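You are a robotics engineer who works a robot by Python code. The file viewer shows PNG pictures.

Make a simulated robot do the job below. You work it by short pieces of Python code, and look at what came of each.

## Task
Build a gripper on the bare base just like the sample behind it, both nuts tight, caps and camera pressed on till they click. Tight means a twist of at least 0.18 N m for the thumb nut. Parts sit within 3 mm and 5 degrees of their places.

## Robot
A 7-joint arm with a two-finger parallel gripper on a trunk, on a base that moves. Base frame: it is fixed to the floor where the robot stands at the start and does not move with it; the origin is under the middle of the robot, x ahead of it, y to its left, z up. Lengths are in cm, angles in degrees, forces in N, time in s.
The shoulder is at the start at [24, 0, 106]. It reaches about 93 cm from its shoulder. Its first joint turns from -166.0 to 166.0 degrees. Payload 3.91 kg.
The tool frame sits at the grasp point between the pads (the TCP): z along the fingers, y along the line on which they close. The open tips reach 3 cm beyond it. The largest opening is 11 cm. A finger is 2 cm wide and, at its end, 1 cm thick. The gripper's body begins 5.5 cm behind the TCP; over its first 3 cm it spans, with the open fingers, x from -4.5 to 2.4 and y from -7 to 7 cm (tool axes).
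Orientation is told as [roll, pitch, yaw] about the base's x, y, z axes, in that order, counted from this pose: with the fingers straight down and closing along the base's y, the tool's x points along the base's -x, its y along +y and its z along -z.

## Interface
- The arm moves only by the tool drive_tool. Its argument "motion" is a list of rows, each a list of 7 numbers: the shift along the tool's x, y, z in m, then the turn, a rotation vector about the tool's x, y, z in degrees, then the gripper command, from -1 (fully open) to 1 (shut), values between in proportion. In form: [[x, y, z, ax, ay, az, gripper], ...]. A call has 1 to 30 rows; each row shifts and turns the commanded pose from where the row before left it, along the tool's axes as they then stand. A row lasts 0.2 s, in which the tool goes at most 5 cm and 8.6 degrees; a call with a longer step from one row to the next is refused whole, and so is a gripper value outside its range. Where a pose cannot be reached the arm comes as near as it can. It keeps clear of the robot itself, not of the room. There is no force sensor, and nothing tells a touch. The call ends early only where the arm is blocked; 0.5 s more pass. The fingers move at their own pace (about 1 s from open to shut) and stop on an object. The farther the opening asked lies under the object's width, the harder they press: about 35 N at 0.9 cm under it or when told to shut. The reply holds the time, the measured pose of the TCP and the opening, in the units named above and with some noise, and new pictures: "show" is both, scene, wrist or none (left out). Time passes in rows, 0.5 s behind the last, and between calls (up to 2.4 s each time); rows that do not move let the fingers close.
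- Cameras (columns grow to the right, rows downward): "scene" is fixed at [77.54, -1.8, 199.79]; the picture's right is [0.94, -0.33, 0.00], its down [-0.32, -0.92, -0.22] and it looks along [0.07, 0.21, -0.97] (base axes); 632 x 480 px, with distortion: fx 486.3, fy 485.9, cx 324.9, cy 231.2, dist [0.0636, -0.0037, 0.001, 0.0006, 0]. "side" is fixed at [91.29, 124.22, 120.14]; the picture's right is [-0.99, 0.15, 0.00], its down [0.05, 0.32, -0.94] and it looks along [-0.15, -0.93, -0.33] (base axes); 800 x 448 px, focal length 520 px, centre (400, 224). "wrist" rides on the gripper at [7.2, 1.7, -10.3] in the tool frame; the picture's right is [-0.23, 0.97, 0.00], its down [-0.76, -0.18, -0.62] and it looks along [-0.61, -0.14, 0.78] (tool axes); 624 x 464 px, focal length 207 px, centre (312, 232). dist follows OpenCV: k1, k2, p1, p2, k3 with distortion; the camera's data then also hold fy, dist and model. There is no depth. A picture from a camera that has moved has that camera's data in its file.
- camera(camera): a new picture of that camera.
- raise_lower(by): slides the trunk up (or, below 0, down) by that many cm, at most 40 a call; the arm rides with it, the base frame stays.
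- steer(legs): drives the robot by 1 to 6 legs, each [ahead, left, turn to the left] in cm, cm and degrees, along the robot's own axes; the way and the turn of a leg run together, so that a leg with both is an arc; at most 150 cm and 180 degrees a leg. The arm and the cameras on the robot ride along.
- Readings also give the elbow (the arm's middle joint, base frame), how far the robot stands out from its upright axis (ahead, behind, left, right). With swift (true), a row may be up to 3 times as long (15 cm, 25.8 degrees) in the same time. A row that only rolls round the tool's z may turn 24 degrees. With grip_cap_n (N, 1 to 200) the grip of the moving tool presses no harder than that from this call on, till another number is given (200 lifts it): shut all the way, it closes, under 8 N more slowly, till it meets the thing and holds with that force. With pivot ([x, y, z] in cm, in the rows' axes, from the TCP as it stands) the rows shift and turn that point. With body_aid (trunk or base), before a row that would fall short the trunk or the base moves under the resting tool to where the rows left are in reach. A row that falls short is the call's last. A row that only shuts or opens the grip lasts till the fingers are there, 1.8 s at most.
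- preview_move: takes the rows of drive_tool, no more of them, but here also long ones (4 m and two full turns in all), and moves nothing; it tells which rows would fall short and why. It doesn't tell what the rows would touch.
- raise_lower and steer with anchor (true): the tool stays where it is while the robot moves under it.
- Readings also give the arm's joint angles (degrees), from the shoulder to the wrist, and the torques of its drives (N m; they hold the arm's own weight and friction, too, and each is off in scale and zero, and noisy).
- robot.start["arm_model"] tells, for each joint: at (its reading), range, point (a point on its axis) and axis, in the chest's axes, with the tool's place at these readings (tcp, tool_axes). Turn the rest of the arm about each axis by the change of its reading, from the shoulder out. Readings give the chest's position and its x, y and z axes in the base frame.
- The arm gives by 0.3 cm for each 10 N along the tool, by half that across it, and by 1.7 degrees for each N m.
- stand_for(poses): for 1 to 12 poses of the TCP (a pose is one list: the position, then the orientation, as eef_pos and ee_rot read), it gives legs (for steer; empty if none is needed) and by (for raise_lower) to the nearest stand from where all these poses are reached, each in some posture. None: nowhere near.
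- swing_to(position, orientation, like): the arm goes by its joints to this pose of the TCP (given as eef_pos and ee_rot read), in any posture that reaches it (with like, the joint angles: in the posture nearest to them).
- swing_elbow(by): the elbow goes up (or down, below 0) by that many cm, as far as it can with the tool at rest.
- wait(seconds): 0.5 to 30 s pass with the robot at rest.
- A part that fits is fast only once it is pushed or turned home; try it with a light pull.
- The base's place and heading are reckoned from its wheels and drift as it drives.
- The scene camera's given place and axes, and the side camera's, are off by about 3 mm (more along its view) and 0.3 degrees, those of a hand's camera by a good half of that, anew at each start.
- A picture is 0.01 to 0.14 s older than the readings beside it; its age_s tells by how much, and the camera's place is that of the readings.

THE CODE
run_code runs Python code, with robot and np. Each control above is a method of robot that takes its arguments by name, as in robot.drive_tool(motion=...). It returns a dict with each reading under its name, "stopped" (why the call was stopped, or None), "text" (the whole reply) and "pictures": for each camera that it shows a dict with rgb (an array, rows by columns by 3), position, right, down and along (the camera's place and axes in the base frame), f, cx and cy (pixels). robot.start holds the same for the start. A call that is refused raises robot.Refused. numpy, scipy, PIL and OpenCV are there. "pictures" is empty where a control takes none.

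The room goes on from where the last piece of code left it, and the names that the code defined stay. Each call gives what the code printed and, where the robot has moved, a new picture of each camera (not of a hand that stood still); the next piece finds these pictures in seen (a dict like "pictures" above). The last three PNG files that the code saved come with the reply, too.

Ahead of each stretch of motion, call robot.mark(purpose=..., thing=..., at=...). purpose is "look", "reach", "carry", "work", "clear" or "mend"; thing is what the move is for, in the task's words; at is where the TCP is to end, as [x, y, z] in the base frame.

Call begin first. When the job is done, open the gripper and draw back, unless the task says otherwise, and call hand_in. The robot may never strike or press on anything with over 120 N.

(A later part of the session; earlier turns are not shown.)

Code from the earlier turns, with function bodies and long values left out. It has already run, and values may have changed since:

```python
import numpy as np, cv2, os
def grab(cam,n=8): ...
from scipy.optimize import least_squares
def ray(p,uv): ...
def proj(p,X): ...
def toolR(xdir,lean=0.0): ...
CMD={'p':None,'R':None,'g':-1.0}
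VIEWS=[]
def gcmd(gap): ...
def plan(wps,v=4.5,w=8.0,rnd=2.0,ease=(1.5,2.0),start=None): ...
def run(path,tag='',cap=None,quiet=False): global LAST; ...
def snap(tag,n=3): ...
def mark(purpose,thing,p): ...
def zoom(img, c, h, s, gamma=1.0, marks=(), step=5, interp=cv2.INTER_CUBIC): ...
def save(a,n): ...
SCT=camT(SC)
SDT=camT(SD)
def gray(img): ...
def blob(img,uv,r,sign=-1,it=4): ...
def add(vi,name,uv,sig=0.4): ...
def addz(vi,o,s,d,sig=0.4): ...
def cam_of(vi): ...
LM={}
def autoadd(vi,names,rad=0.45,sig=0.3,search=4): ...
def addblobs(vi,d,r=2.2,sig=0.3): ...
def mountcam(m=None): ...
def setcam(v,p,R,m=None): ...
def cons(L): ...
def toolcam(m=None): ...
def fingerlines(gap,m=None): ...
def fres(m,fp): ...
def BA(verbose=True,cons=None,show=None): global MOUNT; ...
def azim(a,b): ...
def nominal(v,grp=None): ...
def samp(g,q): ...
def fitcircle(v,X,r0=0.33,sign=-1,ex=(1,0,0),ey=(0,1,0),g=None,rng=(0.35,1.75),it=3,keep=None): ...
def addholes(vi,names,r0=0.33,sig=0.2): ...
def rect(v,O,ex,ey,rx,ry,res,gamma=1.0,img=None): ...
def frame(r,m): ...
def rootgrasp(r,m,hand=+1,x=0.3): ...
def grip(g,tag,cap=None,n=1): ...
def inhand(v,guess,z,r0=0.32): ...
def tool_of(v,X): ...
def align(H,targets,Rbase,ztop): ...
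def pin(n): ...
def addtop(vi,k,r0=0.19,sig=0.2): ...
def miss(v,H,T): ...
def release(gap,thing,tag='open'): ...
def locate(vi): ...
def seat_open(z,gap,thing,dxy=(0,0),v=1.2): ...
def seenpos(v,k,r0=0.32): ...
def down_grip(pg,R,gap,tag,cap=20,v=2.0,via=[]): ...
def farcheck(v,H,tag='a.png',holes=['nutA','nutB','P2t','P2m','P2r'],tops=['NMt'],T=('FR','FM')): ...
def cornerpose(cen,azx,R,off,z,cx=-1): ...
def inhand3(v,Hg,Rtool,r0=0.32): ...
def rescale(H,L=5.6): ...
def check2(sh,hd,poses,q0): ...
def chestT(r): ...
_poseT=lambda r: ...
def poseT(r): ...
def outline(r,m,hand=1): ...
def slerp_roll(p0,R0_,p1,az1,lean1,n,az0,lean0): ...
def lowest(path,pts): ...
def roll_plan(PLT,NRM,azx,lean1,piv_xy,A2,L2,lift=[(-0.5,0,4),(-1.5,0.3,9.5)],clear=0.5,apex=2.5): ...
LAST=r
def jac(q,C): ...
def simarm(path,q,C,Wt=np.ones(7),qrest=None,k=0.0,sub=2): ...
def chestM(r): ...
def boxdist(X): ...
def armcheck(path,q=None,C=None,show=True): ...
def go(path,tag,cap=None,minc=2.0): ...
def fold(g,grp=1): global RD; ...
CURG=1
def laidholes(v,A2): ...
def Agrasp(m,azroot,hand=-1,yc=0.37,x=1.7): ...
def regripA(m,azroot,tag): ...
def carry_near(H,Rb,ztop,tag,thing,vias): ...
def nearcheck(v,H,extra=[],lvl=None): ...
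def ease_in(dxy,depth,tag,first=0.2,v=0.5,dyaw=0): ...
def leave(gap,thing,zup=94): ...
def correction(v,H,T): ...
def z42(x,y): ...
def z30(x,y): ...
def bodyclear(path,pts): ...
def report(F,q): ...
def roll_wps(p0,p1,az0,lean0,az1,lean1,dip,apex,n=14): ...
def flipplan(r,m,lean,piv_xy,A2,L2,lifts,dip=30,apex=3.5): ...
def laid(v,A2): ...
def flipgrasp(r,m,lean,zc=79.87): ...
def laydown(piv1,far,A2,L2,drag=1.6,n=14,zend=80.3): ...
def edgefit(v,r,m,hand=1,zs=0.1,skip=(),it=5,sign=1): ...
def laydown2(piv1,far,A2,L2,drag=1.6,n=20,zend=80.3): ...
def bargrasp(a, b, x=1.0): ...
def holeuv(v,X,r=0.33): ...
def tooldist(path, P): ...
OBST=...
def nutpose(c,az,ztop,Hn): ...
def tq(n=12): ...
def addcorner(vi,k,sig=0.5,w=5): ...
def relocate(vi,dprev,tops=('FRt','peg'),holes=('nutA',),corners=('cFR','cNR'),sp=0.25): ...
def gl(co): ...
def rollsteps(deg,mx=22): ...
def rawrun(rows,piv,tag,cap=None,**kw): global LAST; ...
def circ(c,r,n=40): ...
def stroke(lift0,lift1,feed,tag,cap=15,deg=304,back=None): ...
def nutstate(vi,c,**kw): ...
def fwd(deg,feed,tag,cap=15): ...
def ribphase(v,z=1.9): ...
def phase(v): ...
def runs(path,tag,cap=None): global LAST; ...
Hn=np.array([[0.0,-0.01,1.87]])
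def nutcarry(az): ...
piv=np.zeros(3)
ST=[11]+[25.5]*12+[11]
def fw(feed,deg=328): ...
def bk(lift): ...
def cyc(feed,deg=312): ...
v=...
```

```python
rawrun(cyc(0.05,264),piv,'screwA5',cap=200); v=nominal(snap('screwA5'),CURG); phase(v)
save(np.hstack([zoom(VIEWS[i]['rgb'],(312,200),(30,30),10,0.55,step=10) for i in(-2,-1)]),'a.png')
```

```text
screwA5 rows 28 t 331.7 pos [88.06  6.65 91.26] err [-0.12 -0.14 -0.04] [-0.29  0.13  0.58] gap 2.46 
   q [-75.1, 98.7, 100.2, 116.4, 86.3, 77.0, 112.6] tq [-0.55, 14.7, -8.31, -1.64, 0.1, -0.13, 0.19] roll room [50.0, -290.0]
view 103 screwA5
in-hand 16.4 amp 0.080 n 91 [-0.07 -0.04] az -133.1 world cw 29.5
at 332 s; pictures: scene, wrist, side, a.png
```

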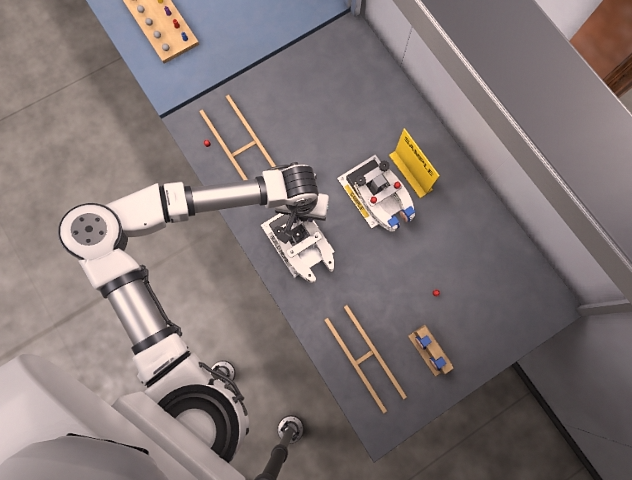

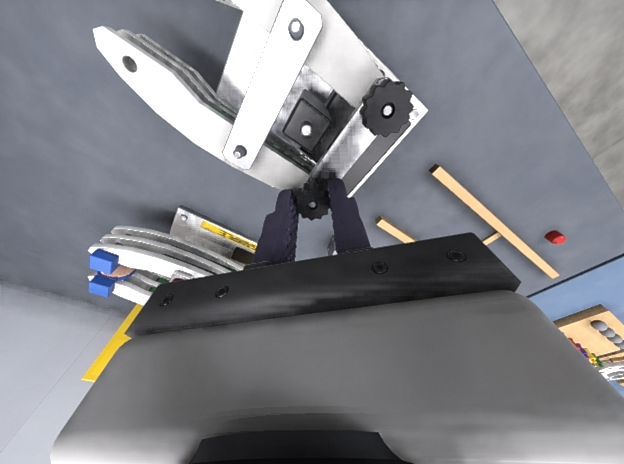

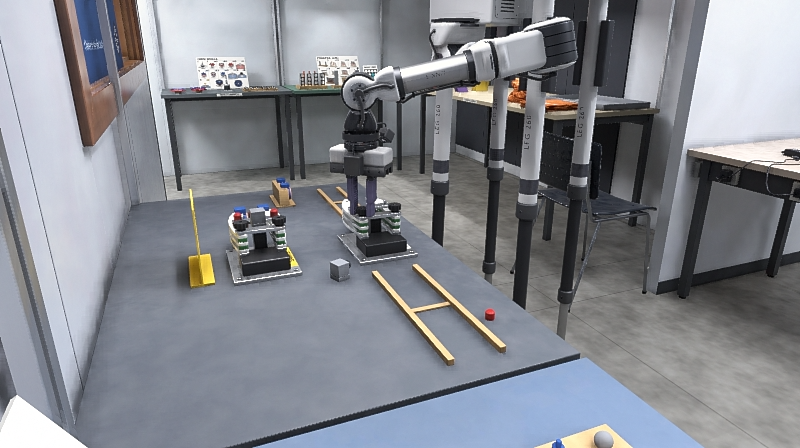

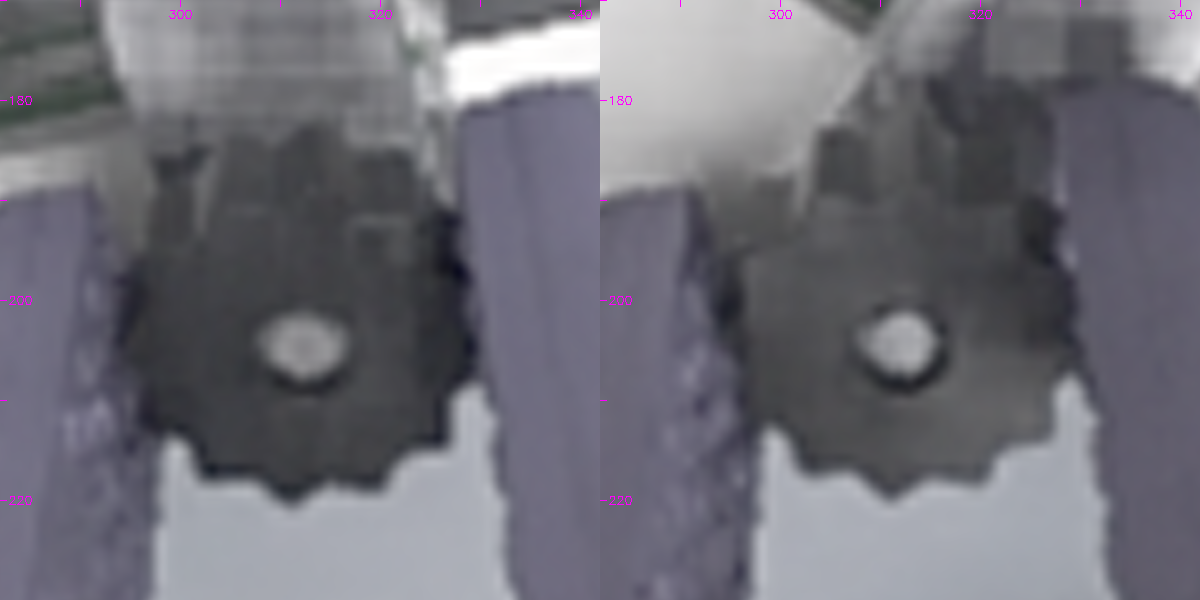

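```python
rawrun([[0,0,0,0,0,8,1.0],[0,0,0,0,0,10,1.0]],piv,'tightenA',cap=200); v=nominal(snap('tightenA'),CURG); phase(v)
save(np.hstack([zoom(VIEWS[i]['rgb'],(312,200),(30,30),10,0.55,step=10) for i in(-2,-1)]),'a.png')
```

```text
tightenA rows 2 t 332.5 pos [88.09  6.65 91.26] err [-0.09 -0.14 -0.04] [-0.23  0.22  0.68] gap 2.5 
   q [-75.1, 98.4, 100.0, 116.3, 86.5, 77.4, 130.7] tq [-0.11, 15.28, -8.42, -1.6, 0.11, 0.05, 0.27] roll room [40.0, -310.0]
view 104 tightenA
in-hand 0.1 amp 0.082 n 91 [-0.07 -0.02] az -151.0 world cw 1.1
at 333 s; pictures: scene, wrist, side, a.png
```

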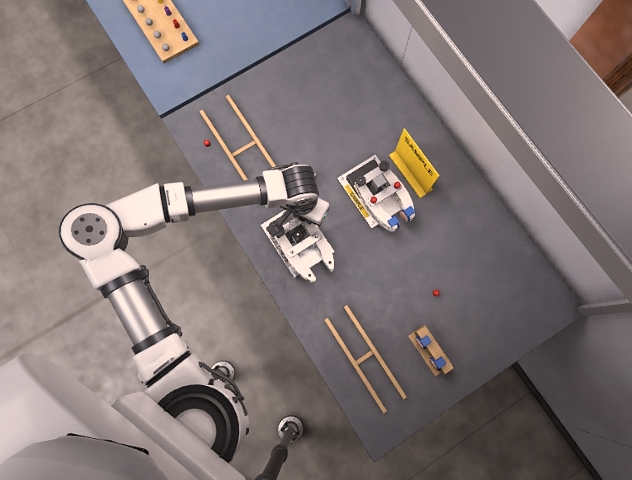

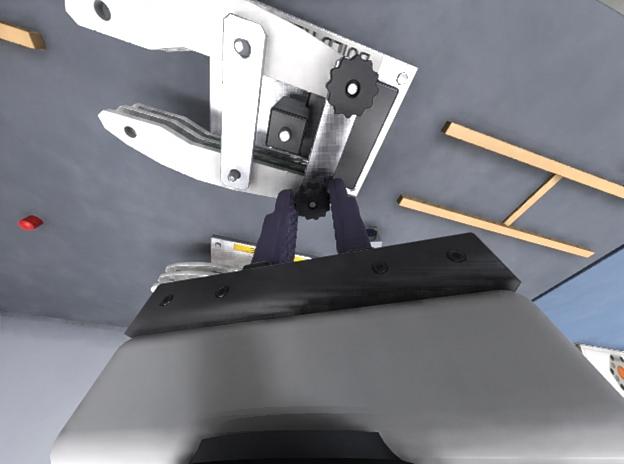

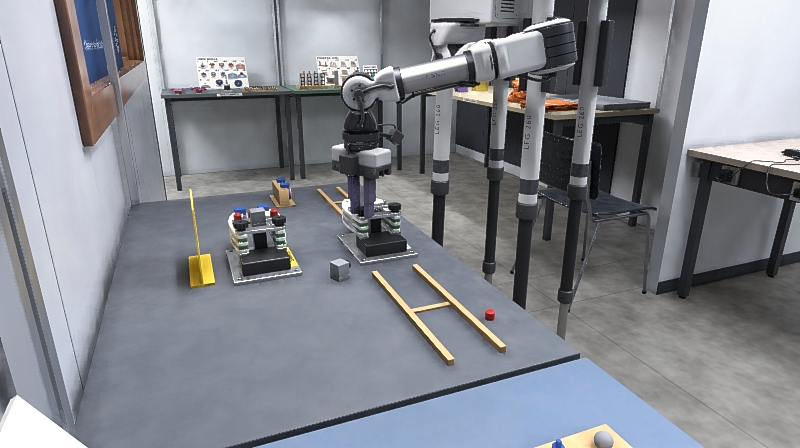

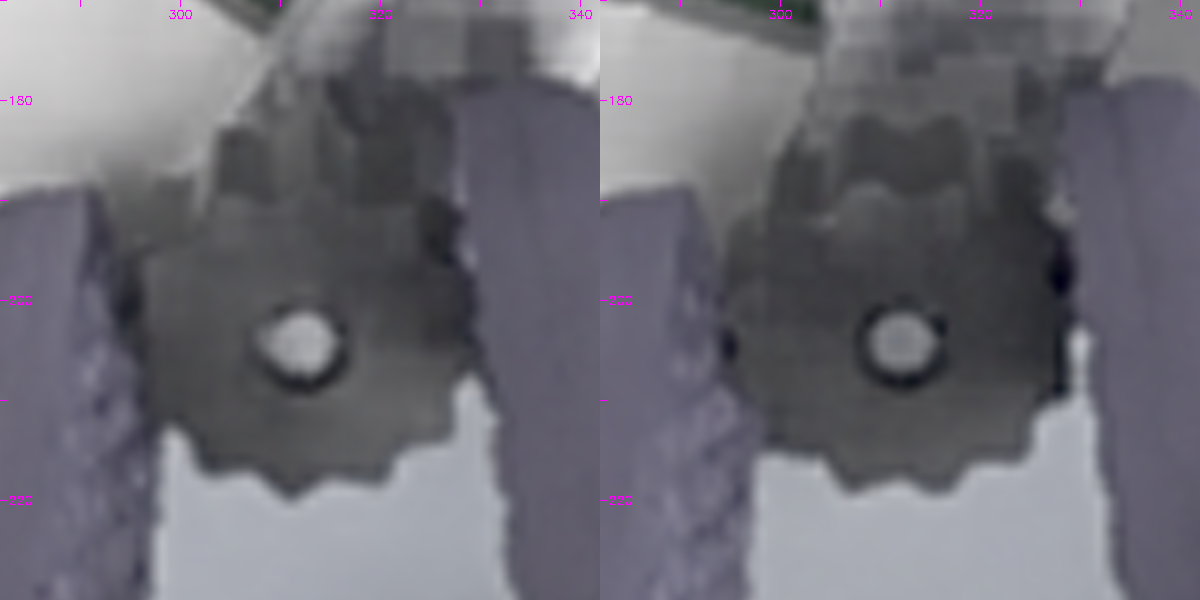

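```python
ims=[]
for i in (62,63,67,68,104):
    w=VIEWS[i]; q=np.round(proj(w,[105.5,-25.4,80.6])[0]); ims.append(zoom(w['rgb'],q,(30,30),6,0.8,step=10))
ims2=[]
for i in (72,74,76,88,103):
    w=VIEWS[i]; q=np.round(proj(w,[78.5,39,80.6])[0]); ims2.append(zoom(w['rgb'],q,(30,30),6,0.8,step=10))
ims3=[]
for i in (95,2,29,62,59):
    w=VIEWS[i]; q=np.round(proj(w,[104.2,0.6,88.8])[0]); ims3.append(zoom(w['rgb'],q,(45,45),4,0.8,step=10))
save(np.vstack([np.hstack(ims),np.hstack(ims2),np.hstack(ims3)]),'a.png')
```

```text
at 333 s; pictures: a.png
```

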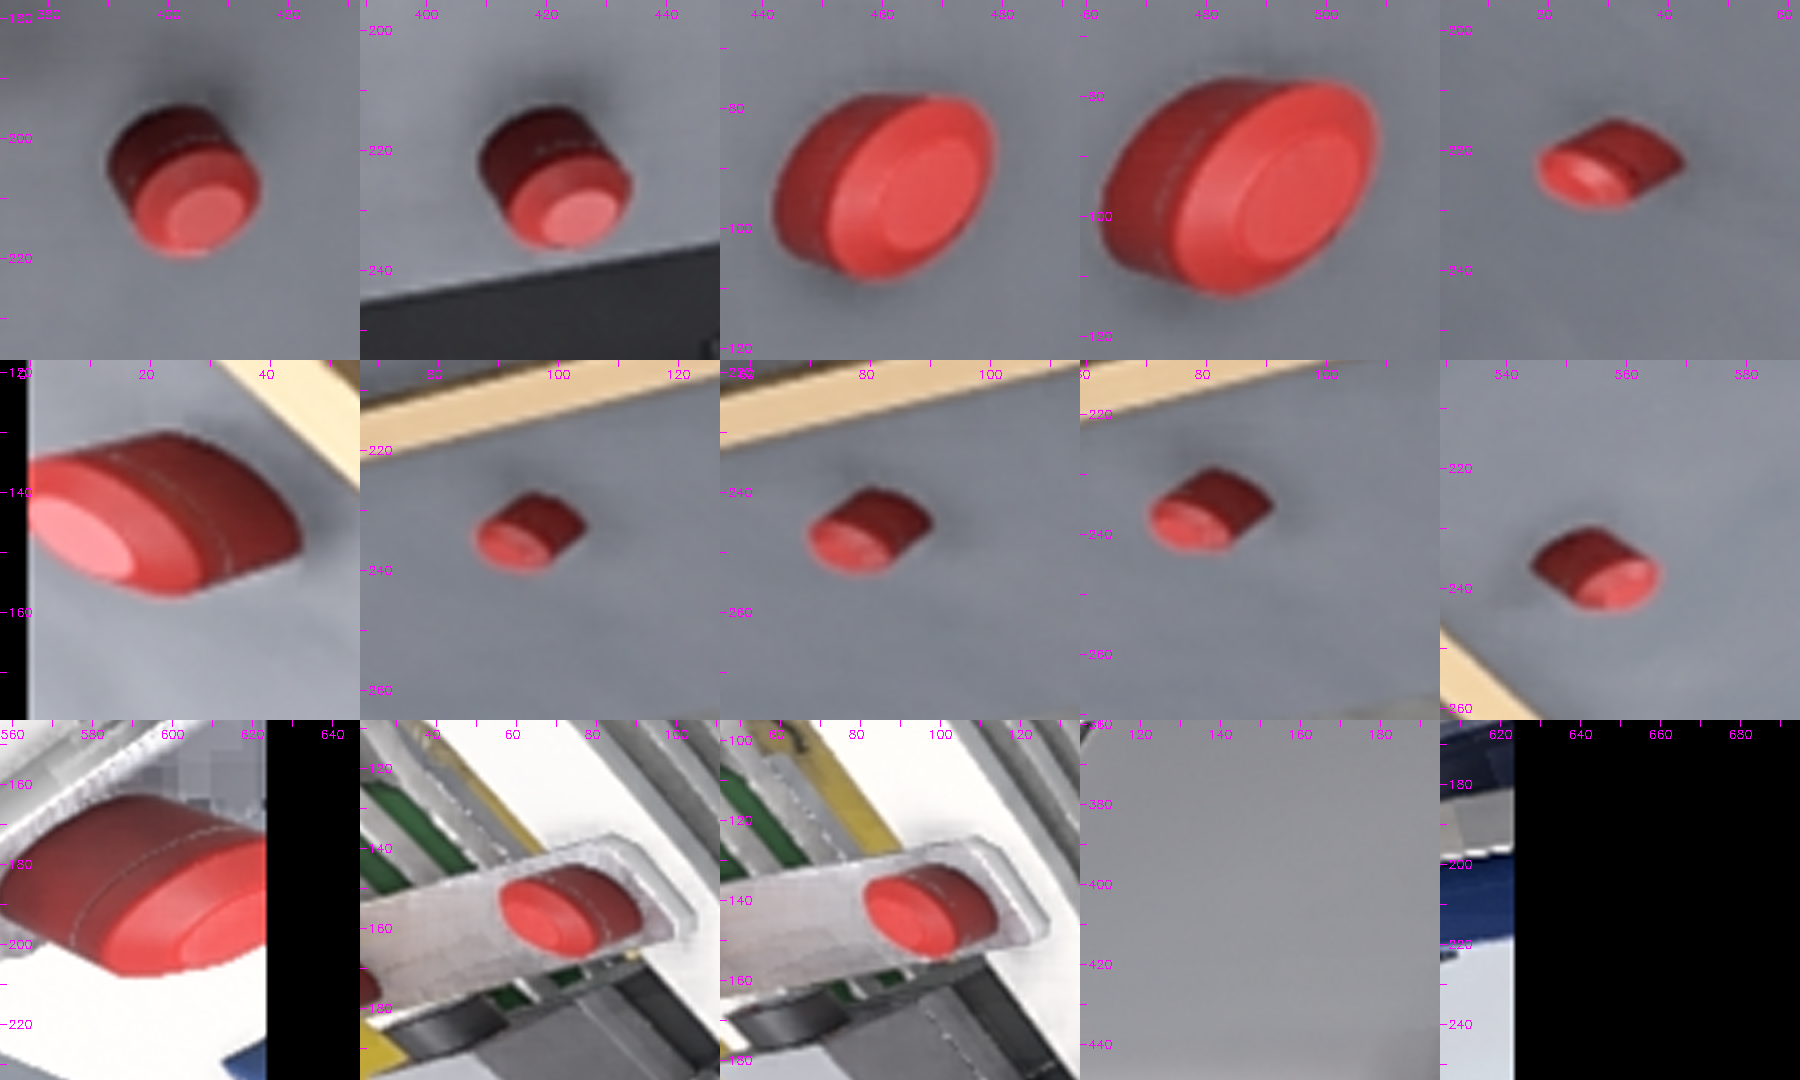

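```python
from scipy.spatial import ConvexHull
def redness(rgb):
    a=rgb.astype(np.float32); return (a[...,0]-np.maximum(a[...,1],a[...,2]))/(a[...,0]+a[...,1]+a[...,2]+30)
def redpts(v,X,rad=45,thr=0.13,excl=None):
    q=proj(v,X)[0]; rn=redness(v['rgb']); S=4
    x0,y0=int(max(0,q[0]-rad)),int(max(0,q[1]-rad)); x1,y1=int(min(rn.shape[1],q[0]+rad)),int(min(rn.shape[0],q[1]+rad))
    sub=cv2.resize(rn[y0:y1,x0:x1],None,fx=S,fy=S,interpolation=cv2.INTER_CUBIC)
    cs,_=cv2.findContours((sub>thr).astype(np.uint8),cv2.RETR_EXTERNAL,cv2.CHAIN_APPROX_NONE)
    c=min([c for c in cs if len(c)>30],key=lambda c:np.linalg.norm((c[:,0].mean(0)+0.5)/S-0.5+[x0,y0]-q))[:,0]
    P=(c+0.5)/S-0.5+[x0,y0]; ok=(P[:,0]>x0+1)&(P[:,0]<x1-2)&(P[:,1]>y0+1)&(P[:,1]<y1-2)
    return P[ok][::3]
def capmodel(c,R,h1,r2,h2,ax=None):
    return np.vstack([circ(c,R,48),circ(np.array(c)+[0,0,h1],R,48),circ(np.array(c)+[0,0,h2],r2,48)])
def hulld(Q,P):
    E=ConvexHull(Q).equations; return (P@E[:,:2].T+E[:,2]).max(1)
def fitcap(vis,c0,shape,free=(0,1),shift=0.0,rad=45):
    D=[(VIEWS[i] if isinstance(i,int) else i) for i in vis]; PS=[redpts(w,np.array(c0)+[0,0,0.7],rad) for w in D]
    x0=np.r_[c0,shape]; free=list(free)
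    def f(y):
        x=x0.copy(); x[free]=y[:len(free)]; o=[]
        for k,(w,P) in enumerate(zip(D,PS)):
            s=y[len(free)+3*k:len(free)+3*k+3] if shift else np.zeros(3)
            o.append(hulld(proj(w,capmodel(x[:3]+s,*x[3:])),P)/0.5/np.sqrt(len(P)/12))
            if shift: o.append(s/shift)
        return np.concatenate(o)
    s=least_squares(f,np.r_[x0[free],np.zeros(3*len(D)*bool(shift))],loss='soft_l1'); x=x0.copy(); x[free]=s.x[:len(free)]
    print('cap',x,'cost %.2f'%s.cost,np.round(s.x[len(free):],2)); return x
xb=fitcap([62,63,67,68],[105.5,-25.4,79.9],[0.85,1.2,0.5,1.5],free=(0,1,3,4,6),shift=0.08)
xa=fitcap([74,76,88,103],[78.5,39,79.9],xb[3:],free=(0,1),shift=0.1,rad=25)
xs=fitcap([2,29,77,78,95],[104.2,0.6,87.8],xb[3:],free=(0,1,2),shift=0.06,rad=70)
sc=dict(SCT); sc['rgb']=grab('scene',6)['rgb']; sd=dict(SDT); sd['rgb']=grab('side',6)['rgb']
fitcap([sc,sd],[78.5,39,79.9],xb[3:],rad=12)
o=rect(sc,(0,0,80.9),(1,0,0),(0,1,0),(70,90),(28,50),0.03) if False else zoom(sc['rgb'],(215,143),(30,30),12,1.0,marks=[proj(sc,circ(xa[:3],3.0))]); save(o,'a.png')
```

```text
cap [105.32 -25.38  79.9    0.73   1.12   0.5    1.34] cost 14.19 [ 0.01 -0.05 -0.07 -0.09 -0.05 -0.03  0.02  0.04  0.06  0.03  0.07  0.06]
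cap [79.   39.64 79.9   0.73  1.12  0.5   1.34] cost 19.86 [-0.45 -0.11 -0.15 -0.2   0.01  0.05  0.43  0.01 -0.06  0.2   0.07  0.09]
cap [104.13   0.72  87.84   0.73   1.12   0.5    1.34] cost 121.07 [ 0.07  0.2   0.06  0.04  0.2   0.01 -0.06 -0.03 -0.09 -0.05 -0.09 -0.22  0.   -0.04  0.14]
cap [78.58 38.95 79.9   0.73  1.12  0.5   1.34] cost 2.22 []
at 333 s; pictures: a.png
```

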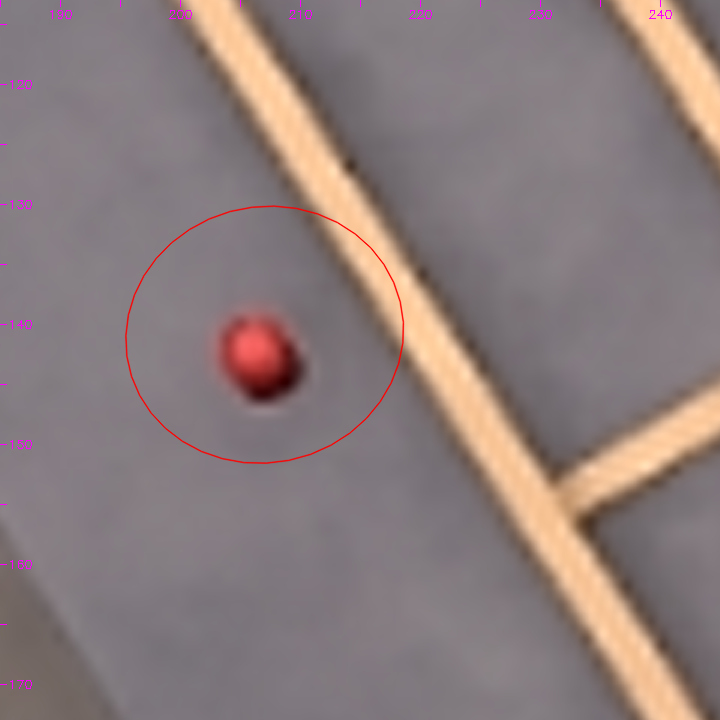

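```python
CAPS=xb[3:].copy()
pg=np.array([105.35,-25.38,83.15]); Rg=toolR(-90)
w0=leave(3.6,'thumb nut',94.5); c=CMD['p'].copy()
mark('reach','cap',pg)
path=plan([w0,(np.array([93,-7,95]),toolR(-125),gcmd(3.2)),(pg+[-1.2,2,7.5],toolR(-92),None),(pg+[0,0,2.3],Rg,None)],rnd=3,w=8.5)
OBST2=np.vstack([OBST,circ([81.13,6.69,89.3],1.3,12),circ([104.3,6.2,89.5],1.3,12),circ([95,16,83],2.2,12),[[x,y,88] for x in(103,105,110) for y in(-8,-6)],[[x,y,85.4] for x in(94.5,97.6) for y in(-30,-33,-36,-39)]])
print(len(path),tooldist(path+[(pg,Rg,gcmd(3.2))],OBST2))
go(path,'capBhover',cap=20); v=nominal(snap('capBhover'),CURG)
x=fitcap([len(VIEWS)-1],[105.35,-25.38,79.9],CAPS,rad=25); x3=fitcap([len(VIEWS)-1],[105.35,-25.38,79.9],CAPS,free=(0,1,2),rad=25)
save(zoom(v['rgb'],(312,180),(50,40),10,0.8,step=10,marks=[proj(v,circ(x[:3]+[0,0,h],r)) for r,h in((0.73,0),(0.73,1.12),(0.5,1.34))]),'a.png')
```

```text
open rows 1 t 333.5 pos [88.09  6.65 91.26] err [-0.09 -0.14 -0.04] [-0.31 -0.05  0.08] gap 3.57 
   q [-75.1, 98.4, 100.0, 116.3, 86.5, 77.4, 131.1] tq [-0.05, 14.97, -8.63, -1.52, 0.04, 0.01, 0.01] elbow [ 53.64  15.29 119.51] chestz 114.58
12 [1.8 2.4 3.1 4.7 6.  6.2 7.  9.2 9.  6.6 6.2 6.  4. ]
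arm: clear upper/fore/wrist [17.98 13.38  9.17] elbow z 116.3..122.2 end 116.3 
     limit margins [89. 21. 41. 26. 76. 36. 40.] end q [-21.  94. 106.  97.  88.  73.  35.]
capBhover rows 12 t 336.5 pos [105.4  -25.62  85.46] err [ 0.05 -0.24  0.01] [-0.2 -0.1  0.2] gap 3.2 
   q [-21.4, 92.9, 106.1, 97.2, 89.1, 73.4, 34.2] tq [-0.55, 18.25, -8.66, -1.08, 0.19, -0.04, -0.04] elbow [ 82.62   0.87 116.09] chestz 115.11
view 105 capBhover
cap [105.44 -25.09  79.9    0.73   1.12   0.5    1.34] cost 1.81 []
cap [105.45 -25.06  79.85   0.73   1.12   0.5    1.34] cost 1.78 []
at 336 s; pictures: scene, wrist, side, a.png
```

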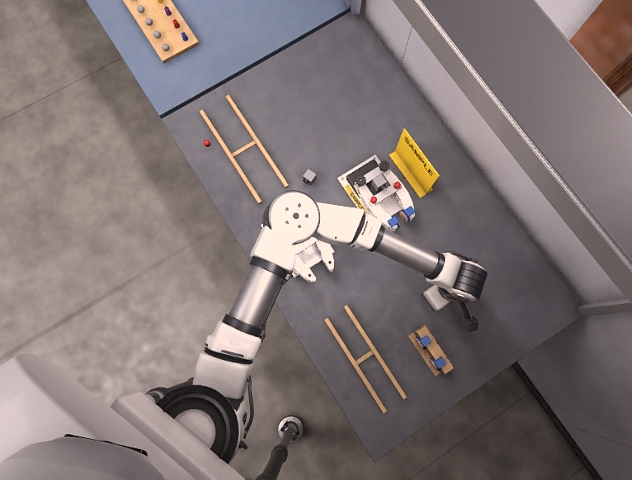

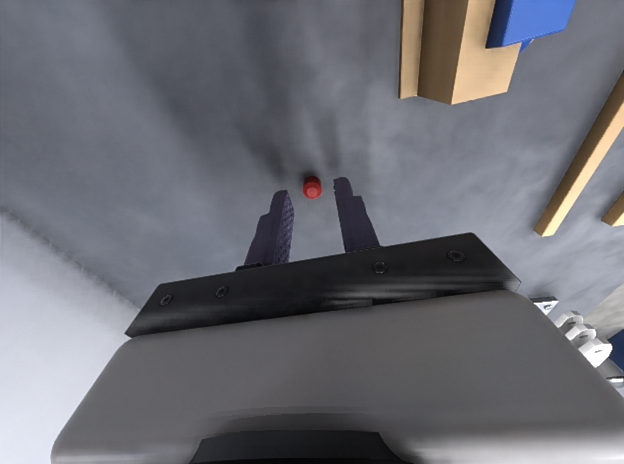

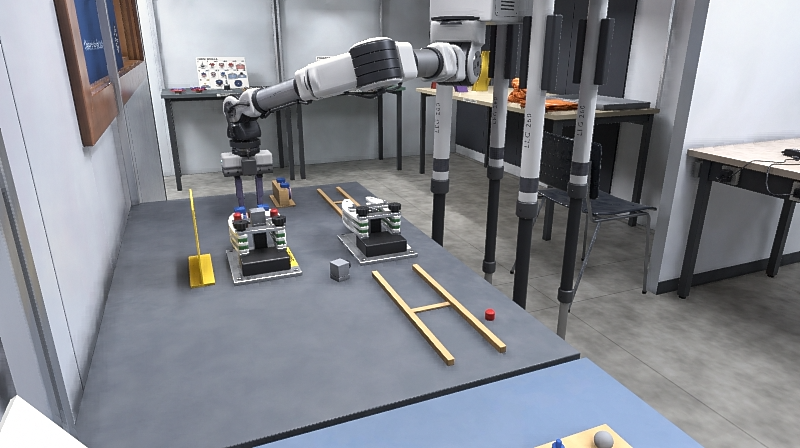

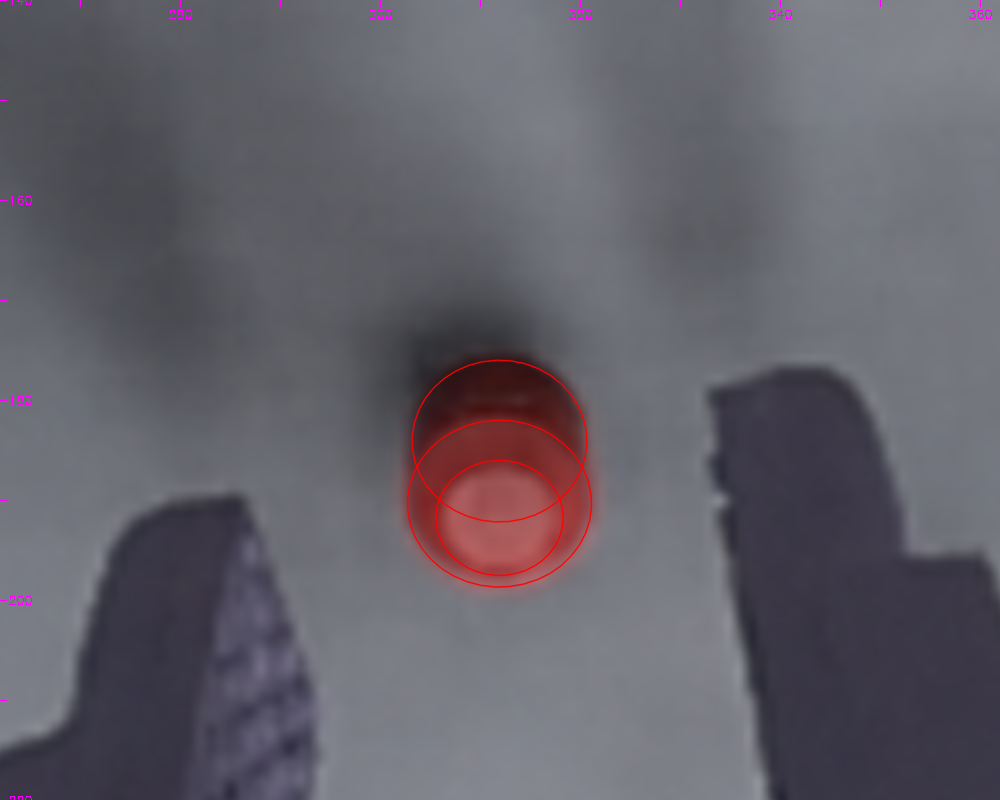

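```python
pg=np.array([105.44,-25.09,83.2])
v=down_grip(pg,Rg,2.6,'capBgrip',cap=200)
def capinhand(v,z):
    c=toolcam(); c['rgb']=v['rgb']; g=v['rgb'].astype(np.float32)[...,1]
    X,r_,e_=fitcircle(c,(0,0,z),0.45,sign=+1,g=g,it=5,rng=(0.6,1.4)); print('top disc',X,'r %.3f e %.3f'%(r_,e_)); return X
x=fitcap([len(VIEWS)-1],[105.44,-25.09,79.9],CAPS,rad=25); print(tool_of(v,x[:3]),tool_of(v,x[:3]+[0,0,1.34]))
capinhand(v,1.96)
save(zoom(v['rgb'],(312,198),(35,30),12,0.8,step=10,marks=[proj(v,circ(x[:3]+[0,0,h],r)) for r,h in((0.73,0),(0.73,1.12),(0.5,1.34))]),'a.png')
```

```text
capBgrip rows 5 t 338.3 pos [105.44 -25.32  83.21] err [ 0.   -0.23  0.01] [-0.2 -0.1  0.1] gap 1.38 
   q [-21.2, 91.2, 107.8, 96.1, 90.8, 71.9, 34.6] tq [-0.39, 17.79, -8.34, -1.13, 0.03, -0.05, -0.08] elbow [ 82.84   0.5  114.5 ] chestz 115.11
view 106 capBgrip
cap [105.51 -25.24  79.9    0.73   1.12   0.5    1.34] cost 10.75 []
[ 0.15 -0.07  3.3 ] [ 0.15 -0.07  1.96]
top disc [ 0.1  -0.01  1.96] r 0.427 e 0.009
at 338 s; pictures: scene, wrist, side, a.png
```

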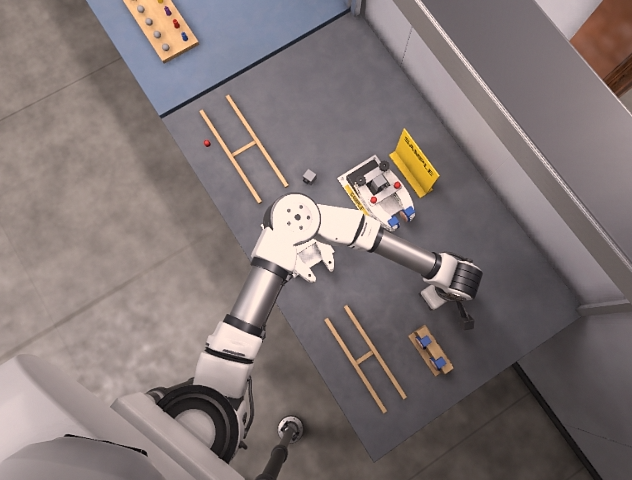

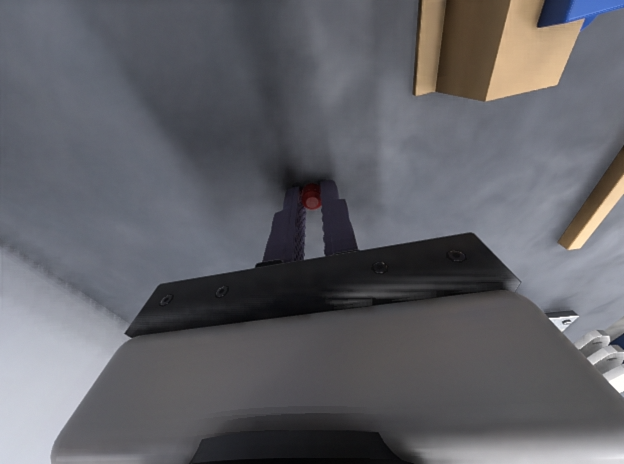

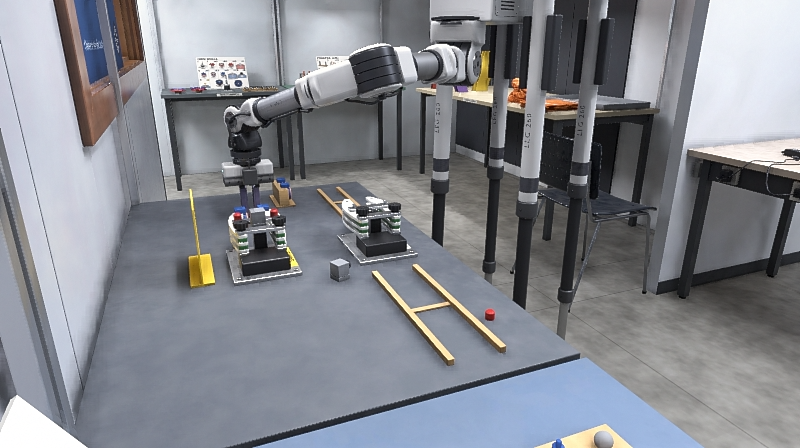

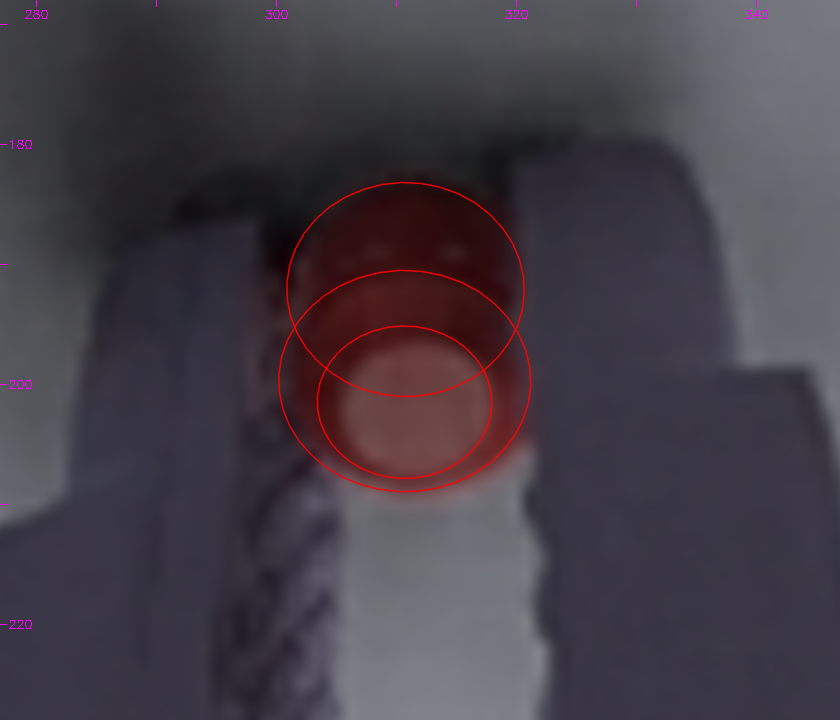

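```python
Hc=np.array([[0.12,0.0,1.93]]); c=CMD['p'].copy()
p,R=nutpose(pin('FM')+[0.12,0.15,0],-90,88.6+0.9+1.34+0.1,Hc); print(p)
mark('carry','cap',p-[0,0,1.9])
path=plan([(c+[0,0,4.5],R,None),(np.array([95,-14,93.3]),R,None),(p+[1.2,-2.5,1.0],R,None),(p,R,None)],rnd=3,ease=(1.5,2.5))
print(len(path),tooldist(path,OBST2))
go(path,'capBover'); v=nominal(snap('capBover'),CURG); capinhand(v,1.93)
save(zoom(v['rgb'],(340,170),(130,110),4,1.0,step=10,marks=[proj(v,LM[k]) for k in ('FRt','FMt','NRt','NMt','peg','FTip','NTip','cFR','cFF','cNR','cNF')]),'a.png')
```

```text
[88.01  1.32 92.87]
11 [5.3 7.5 8.4 9.8 8.6 8.5 7.  4.1 2.5 1.5 1.3]
arm: clear upper/fore/wrist [17.47 12.51  9.02] elbow z 115.5..122.8 end 122.4 
     limit margins [ 92.  21.  40.  24.  74.  39. 111.] end q [-72. 103. 100. 123.  84.  75.  61.]
capBover rows 11 t 341.0 pos [87.78  1.08 92.82] err [-0.23 -0.23 -0.05] [-0.2 -0.1  0.1] gap 1.38 
   q [-72.3, 102.7, 99.7, 123.2, 84.3, 74.8, 60.4] tq [-0.94, 14.64, -8.11, -1.55, 0.0, 0.06, -0.02] elbow [ 55.53  15.08 122.25] chestz 114.77
view 107 capBover
top disc [ 0.12 -0.01  1.93] r 0.422 e 0.011
at 341 s; pictures: scene, wrist, side, a.png
```

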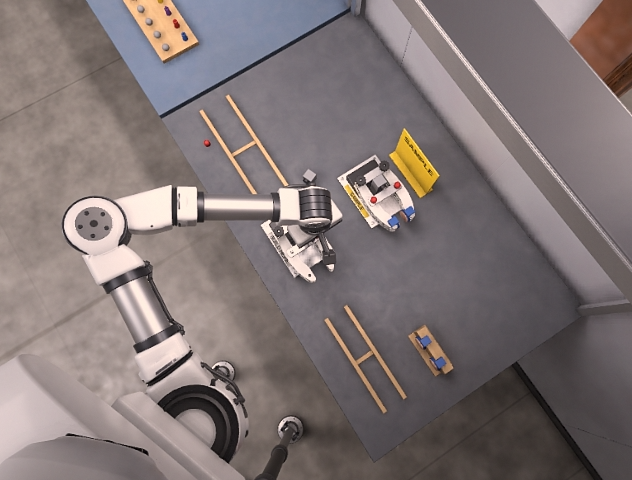

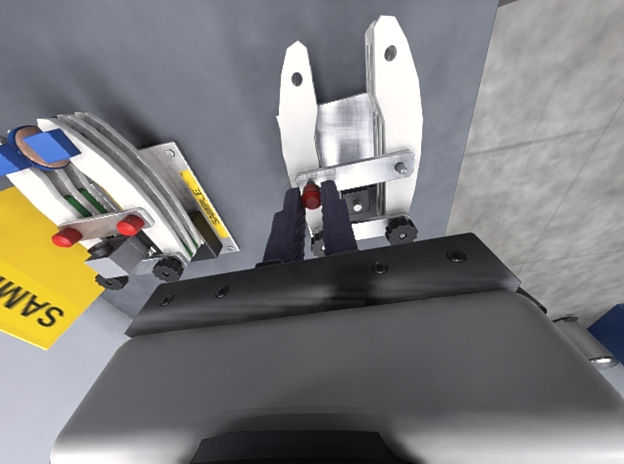

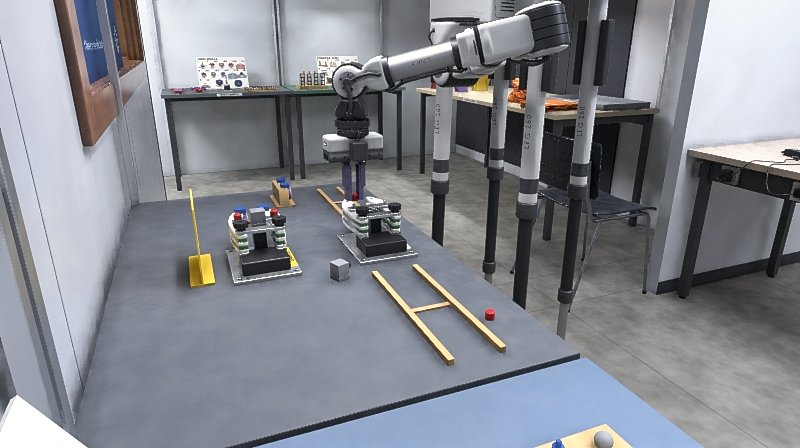

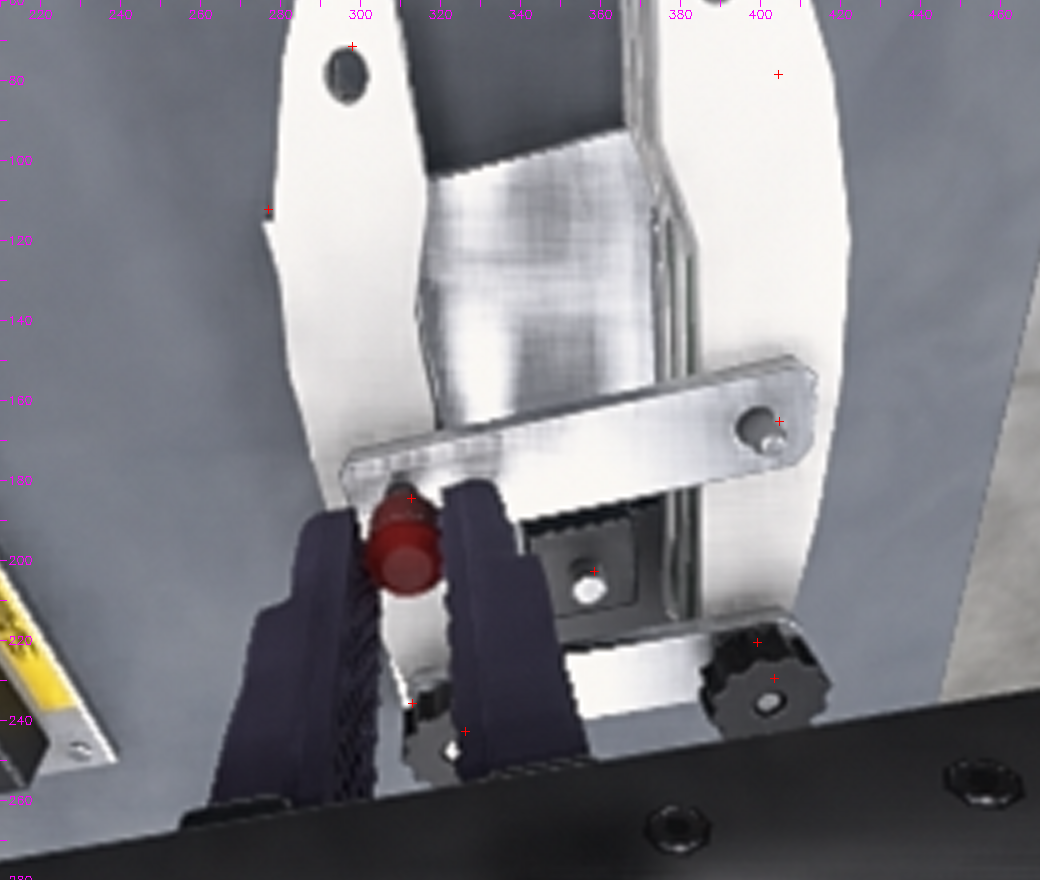

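```python
vi=len(VIEWS)-1; v['sp']=0.3
addz(vi,(210,60),4,dict(FTip=(346,75),NMt=(773,443),peg=(589,588),NRt=(769,702),cFF=(263,222,0.7))); add(vi,'NTip',(390,53),0.7)
locate(vi)
relocate(vi,v['d'],tops=('NRt','peg','NMt'),holes=('FTip','NTip'),corners=(),sp=0.3)
e=miss(v,Hc,[pin('FM')])
save(zoom(v['rgb'],(312,190),(25,25),14,0.8,step=5,marks=[proj(v,circ(LM['FMt']*[1,1,0]+[0,0,87.75],0.36)),proj(v,circ(LM['FMt'],0.25))]),'a.png')
```

```text
locate 107 [-0.18 -0.31 -0.22  0.   -0.02  0.08] res {'FTip': [0.1, -0.2], 'NMt': [-0.0, 0.4], 'peg': [0.1, 0.6], 'NRt': [-0.1, -1.1], 'cFF': [0.4, 1.2], 'NTip': [-0.1, -0.6]}
107 FTip [0.01 0.   0.  ] r 0.346 e 0.010 True
107 NTip [-0.01  0.01  0.  ] r 0.355 e 0.005 True
107 NRt [-0.01  0.09  0.  ] r 0.223 e 0.007 True
107 peg [-0.   -0.04  0.  ] r 0.320 e 0.013 True
107 NMt [ 0.02 -0.06  0.  ] r 0.175 e 0.040 True
locate 107 [-0.19 -0.33 -0.22  0.03 -0.03  0.16] res {'cFF': [0.4, 1.3], 'FTip': [0.1, -0.1], 'NTip': [-0.2, -0.1], 'NRt': [-0.1, -0.7], 'peg': [0.0, 0.4], 'NMt': [0.2, 0.7]}
holes [[87.82  0.87 90.72]] 
pin-hole [0.07 0.17] yaw err 0.00
at 341 s; pictures: a.png
```

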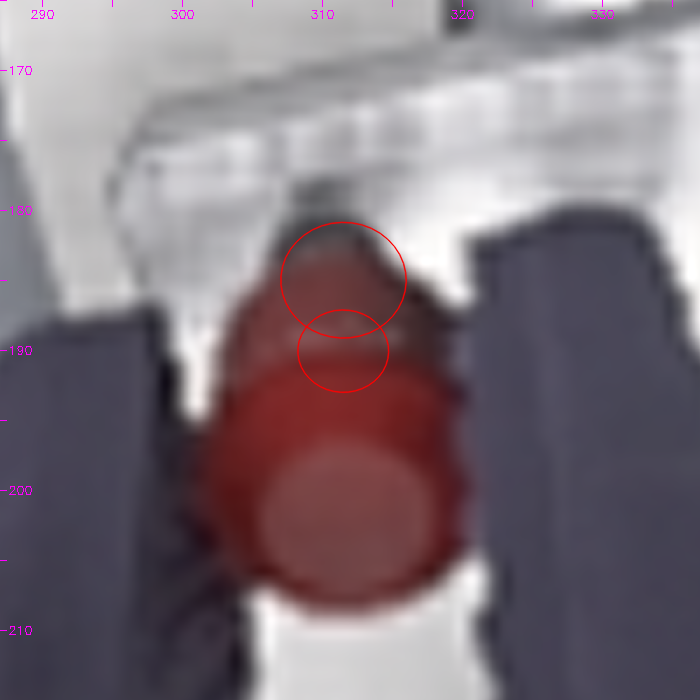

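```python
KC=dict(tops=('NRt','peg','NMt'),holes=('FTip','NTip'),corners=(),sp=0.3)
def quiet(f,*a,**k):
    import io,contextlib
    with contextlib.redirect_stdout(io.StringIO()): return f(*a,**k)
def capstate(tag,pinname,K=None):
    v=VIEWS[-1]; quiet(relocate,len(VIEWS)-1,VIEWS[-2]['d'],**(K or KC)); X=capinhand(v,Hc[0,2])
    # height of the top disc on the pin's axis
    c=toolcam(); q=proj(c,X)[0]; p0=np.array(v['position']); dv=ray(v,q)[0]; P=pin(pinname); t=((P-p0)[:2]@dv[:2])/(dv[:2]@dv[:2]); W=p0+t*dv
    print(tag,'hand',v['pose'][0],'d',v['d'][:3],'cap top if rigid',v['pose'][0]+v['pose'][1]@Hc[0],'on the axis',W); return W
v=ease_in(np.array([0.07,0.16]),1.2,'capBin',first=0.12,v=0.4); capstate('in','FM')
save(zoom(v['rgb'],(312,195),(25,25),14,0.8,step=5),'a.png')
```

```text
capBin rows 5 t 342.3 pos [87.94  1.29 91.53] err [-0.14 -0.19 -0.14] [-0.3 -0.1  0.1] gap 1.38 
   q [-71.9, 101.8, 101.2, 122.7, 85.6, 74.0, 60.5] tq [-0.6, 15.07, -7.79, -2.43, 0.49, 0.1, 0.0] elbow [ 55.82  15.15 121.67] chestz 114.77
view 108 capBin
top disc [ 0.13 -0.01  1.93] r 0.420 e 0.017
in hand [87.94  1.12 91.57] d [-0.13 -0.36 -0.1 ] cap top if rigid [87.94  1.   89.64] on the axis [87.96  1.03 89.58]
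at 342 s; pictures: scene, wrist, side, a.png
```

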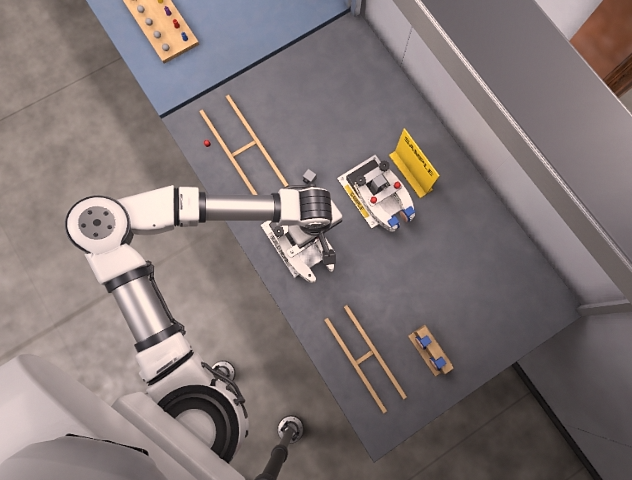

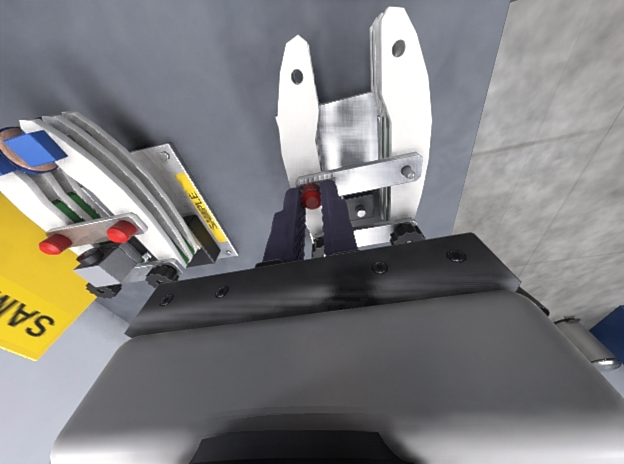

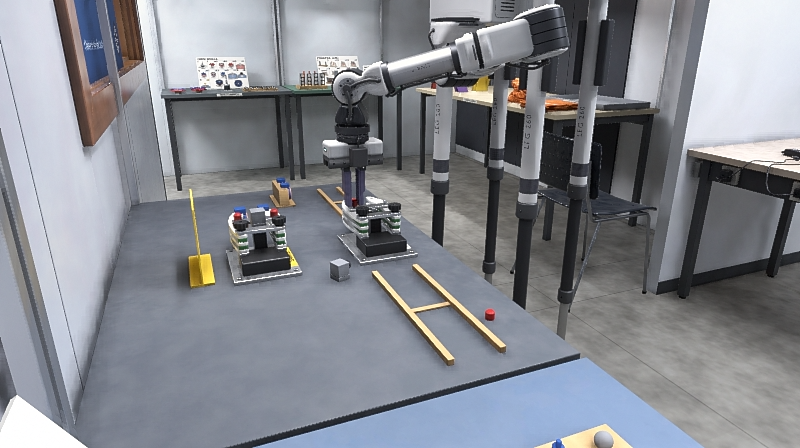

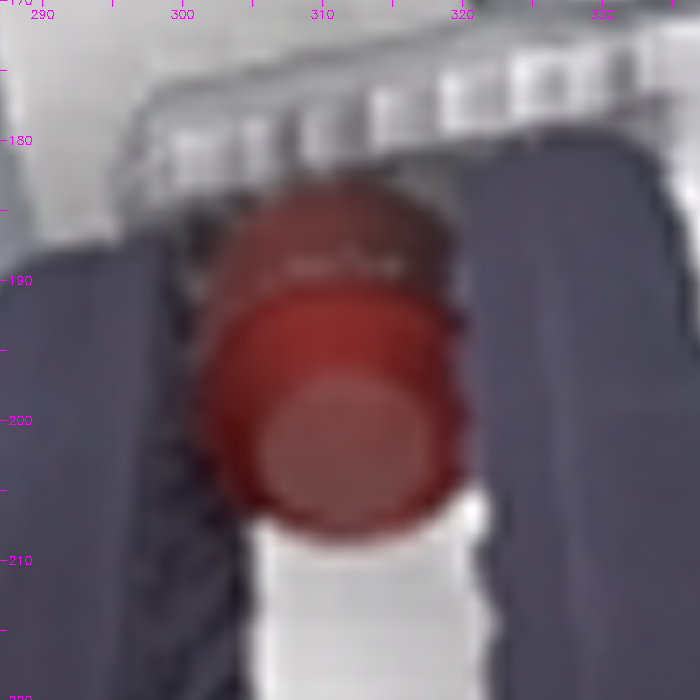

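```python
mark('work','cap',CMD['p']-[0,0,0.55])
run(plan([(CMD['p']+[-0.04,0.02,-1.25],CMD['R'],None)],v=0.3,ease=(1,1)),'capBpress'); v=nominal(snap('capBpress'),CURG)
VIEWS[-2]['d']=VIEWS[-2]['d']+[0,0,0.7,0,0,0]
capstate('press','FM')
save(zoom(v['rgb'],(312,195),(25,25),14,0.8,step=5),'a.png')
```

```text
capBpress rows 6 t 343.8 pos [87.83  1.1  91.32] err [-0.21 -0.39  0.9 ] [-0.3 -0.5  0.2] gap 1.38 
   q [-71.8, 101.5, 101.6, 122.7, 86.3, 73.6, 60.4] tq [-0.59, 10.17, 0.98, -2.48, 0.9, 0.02, -0.05] elbow [ 55.85  15.01 121.44] chestz 114.89
STOPPED time: 343.8
eef_pos: [84.89, 21.96, 91.32]
ee_rot: [-0.5, 0.3, 104.2]
finger_gap: 1.38
joint angles: [-71.8, 101.5, 101.6, 122.7, 86.3, 73.6, 60.4]
joint torques: [-0.59, 10.17, 0.98, -2.48, 0.9, 0.02, -0.05]
elbow: [50.56, 28.08, 121.44]
joints allow a turn about the tool's z of: [110.0, -230.0]
trunk travel left (down, up): [-66.4, 1.8]
robot x, y, heading: [36.42, -20.22, 33.7]
stands out: [69.7, 34.0, 40.1, 34.0]
chest position: [48.16, -12.56, 114.89]
chest axes: [[0.8319, 0.555, 0.0018], [-0.555, 0.8319, 0.0004], [-0.0013, -0.0013, 1.0]]
Traceback (most recent call last):
  File "code153", line 2, in <module>
    run(plan([(CMD['p']+[-0.04,0.02,-1.25],CMD['R'],None)],v=0.3,ease=(1,1)),'capBpress'); v=nominal(snap('capBpress'),CURG)
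    ~~~^^^^^^^^^^^^^^^^^^^^^^^^^^^^^^^^^^^^^^^^^^^^^^^^^^^^^^^^^^^^^^^^^^^^^^^^^^^^^^^^^^
  File "code12", line 69, in run
    print('STOPPED',r['text']); raise RuntimeError('stopped')
                                ^^^^^^^^^^^^^^^^^^^^^^^^^^^^^
RuntimeError: stopped
at 344 s; pictures: scene, wrist, side
```

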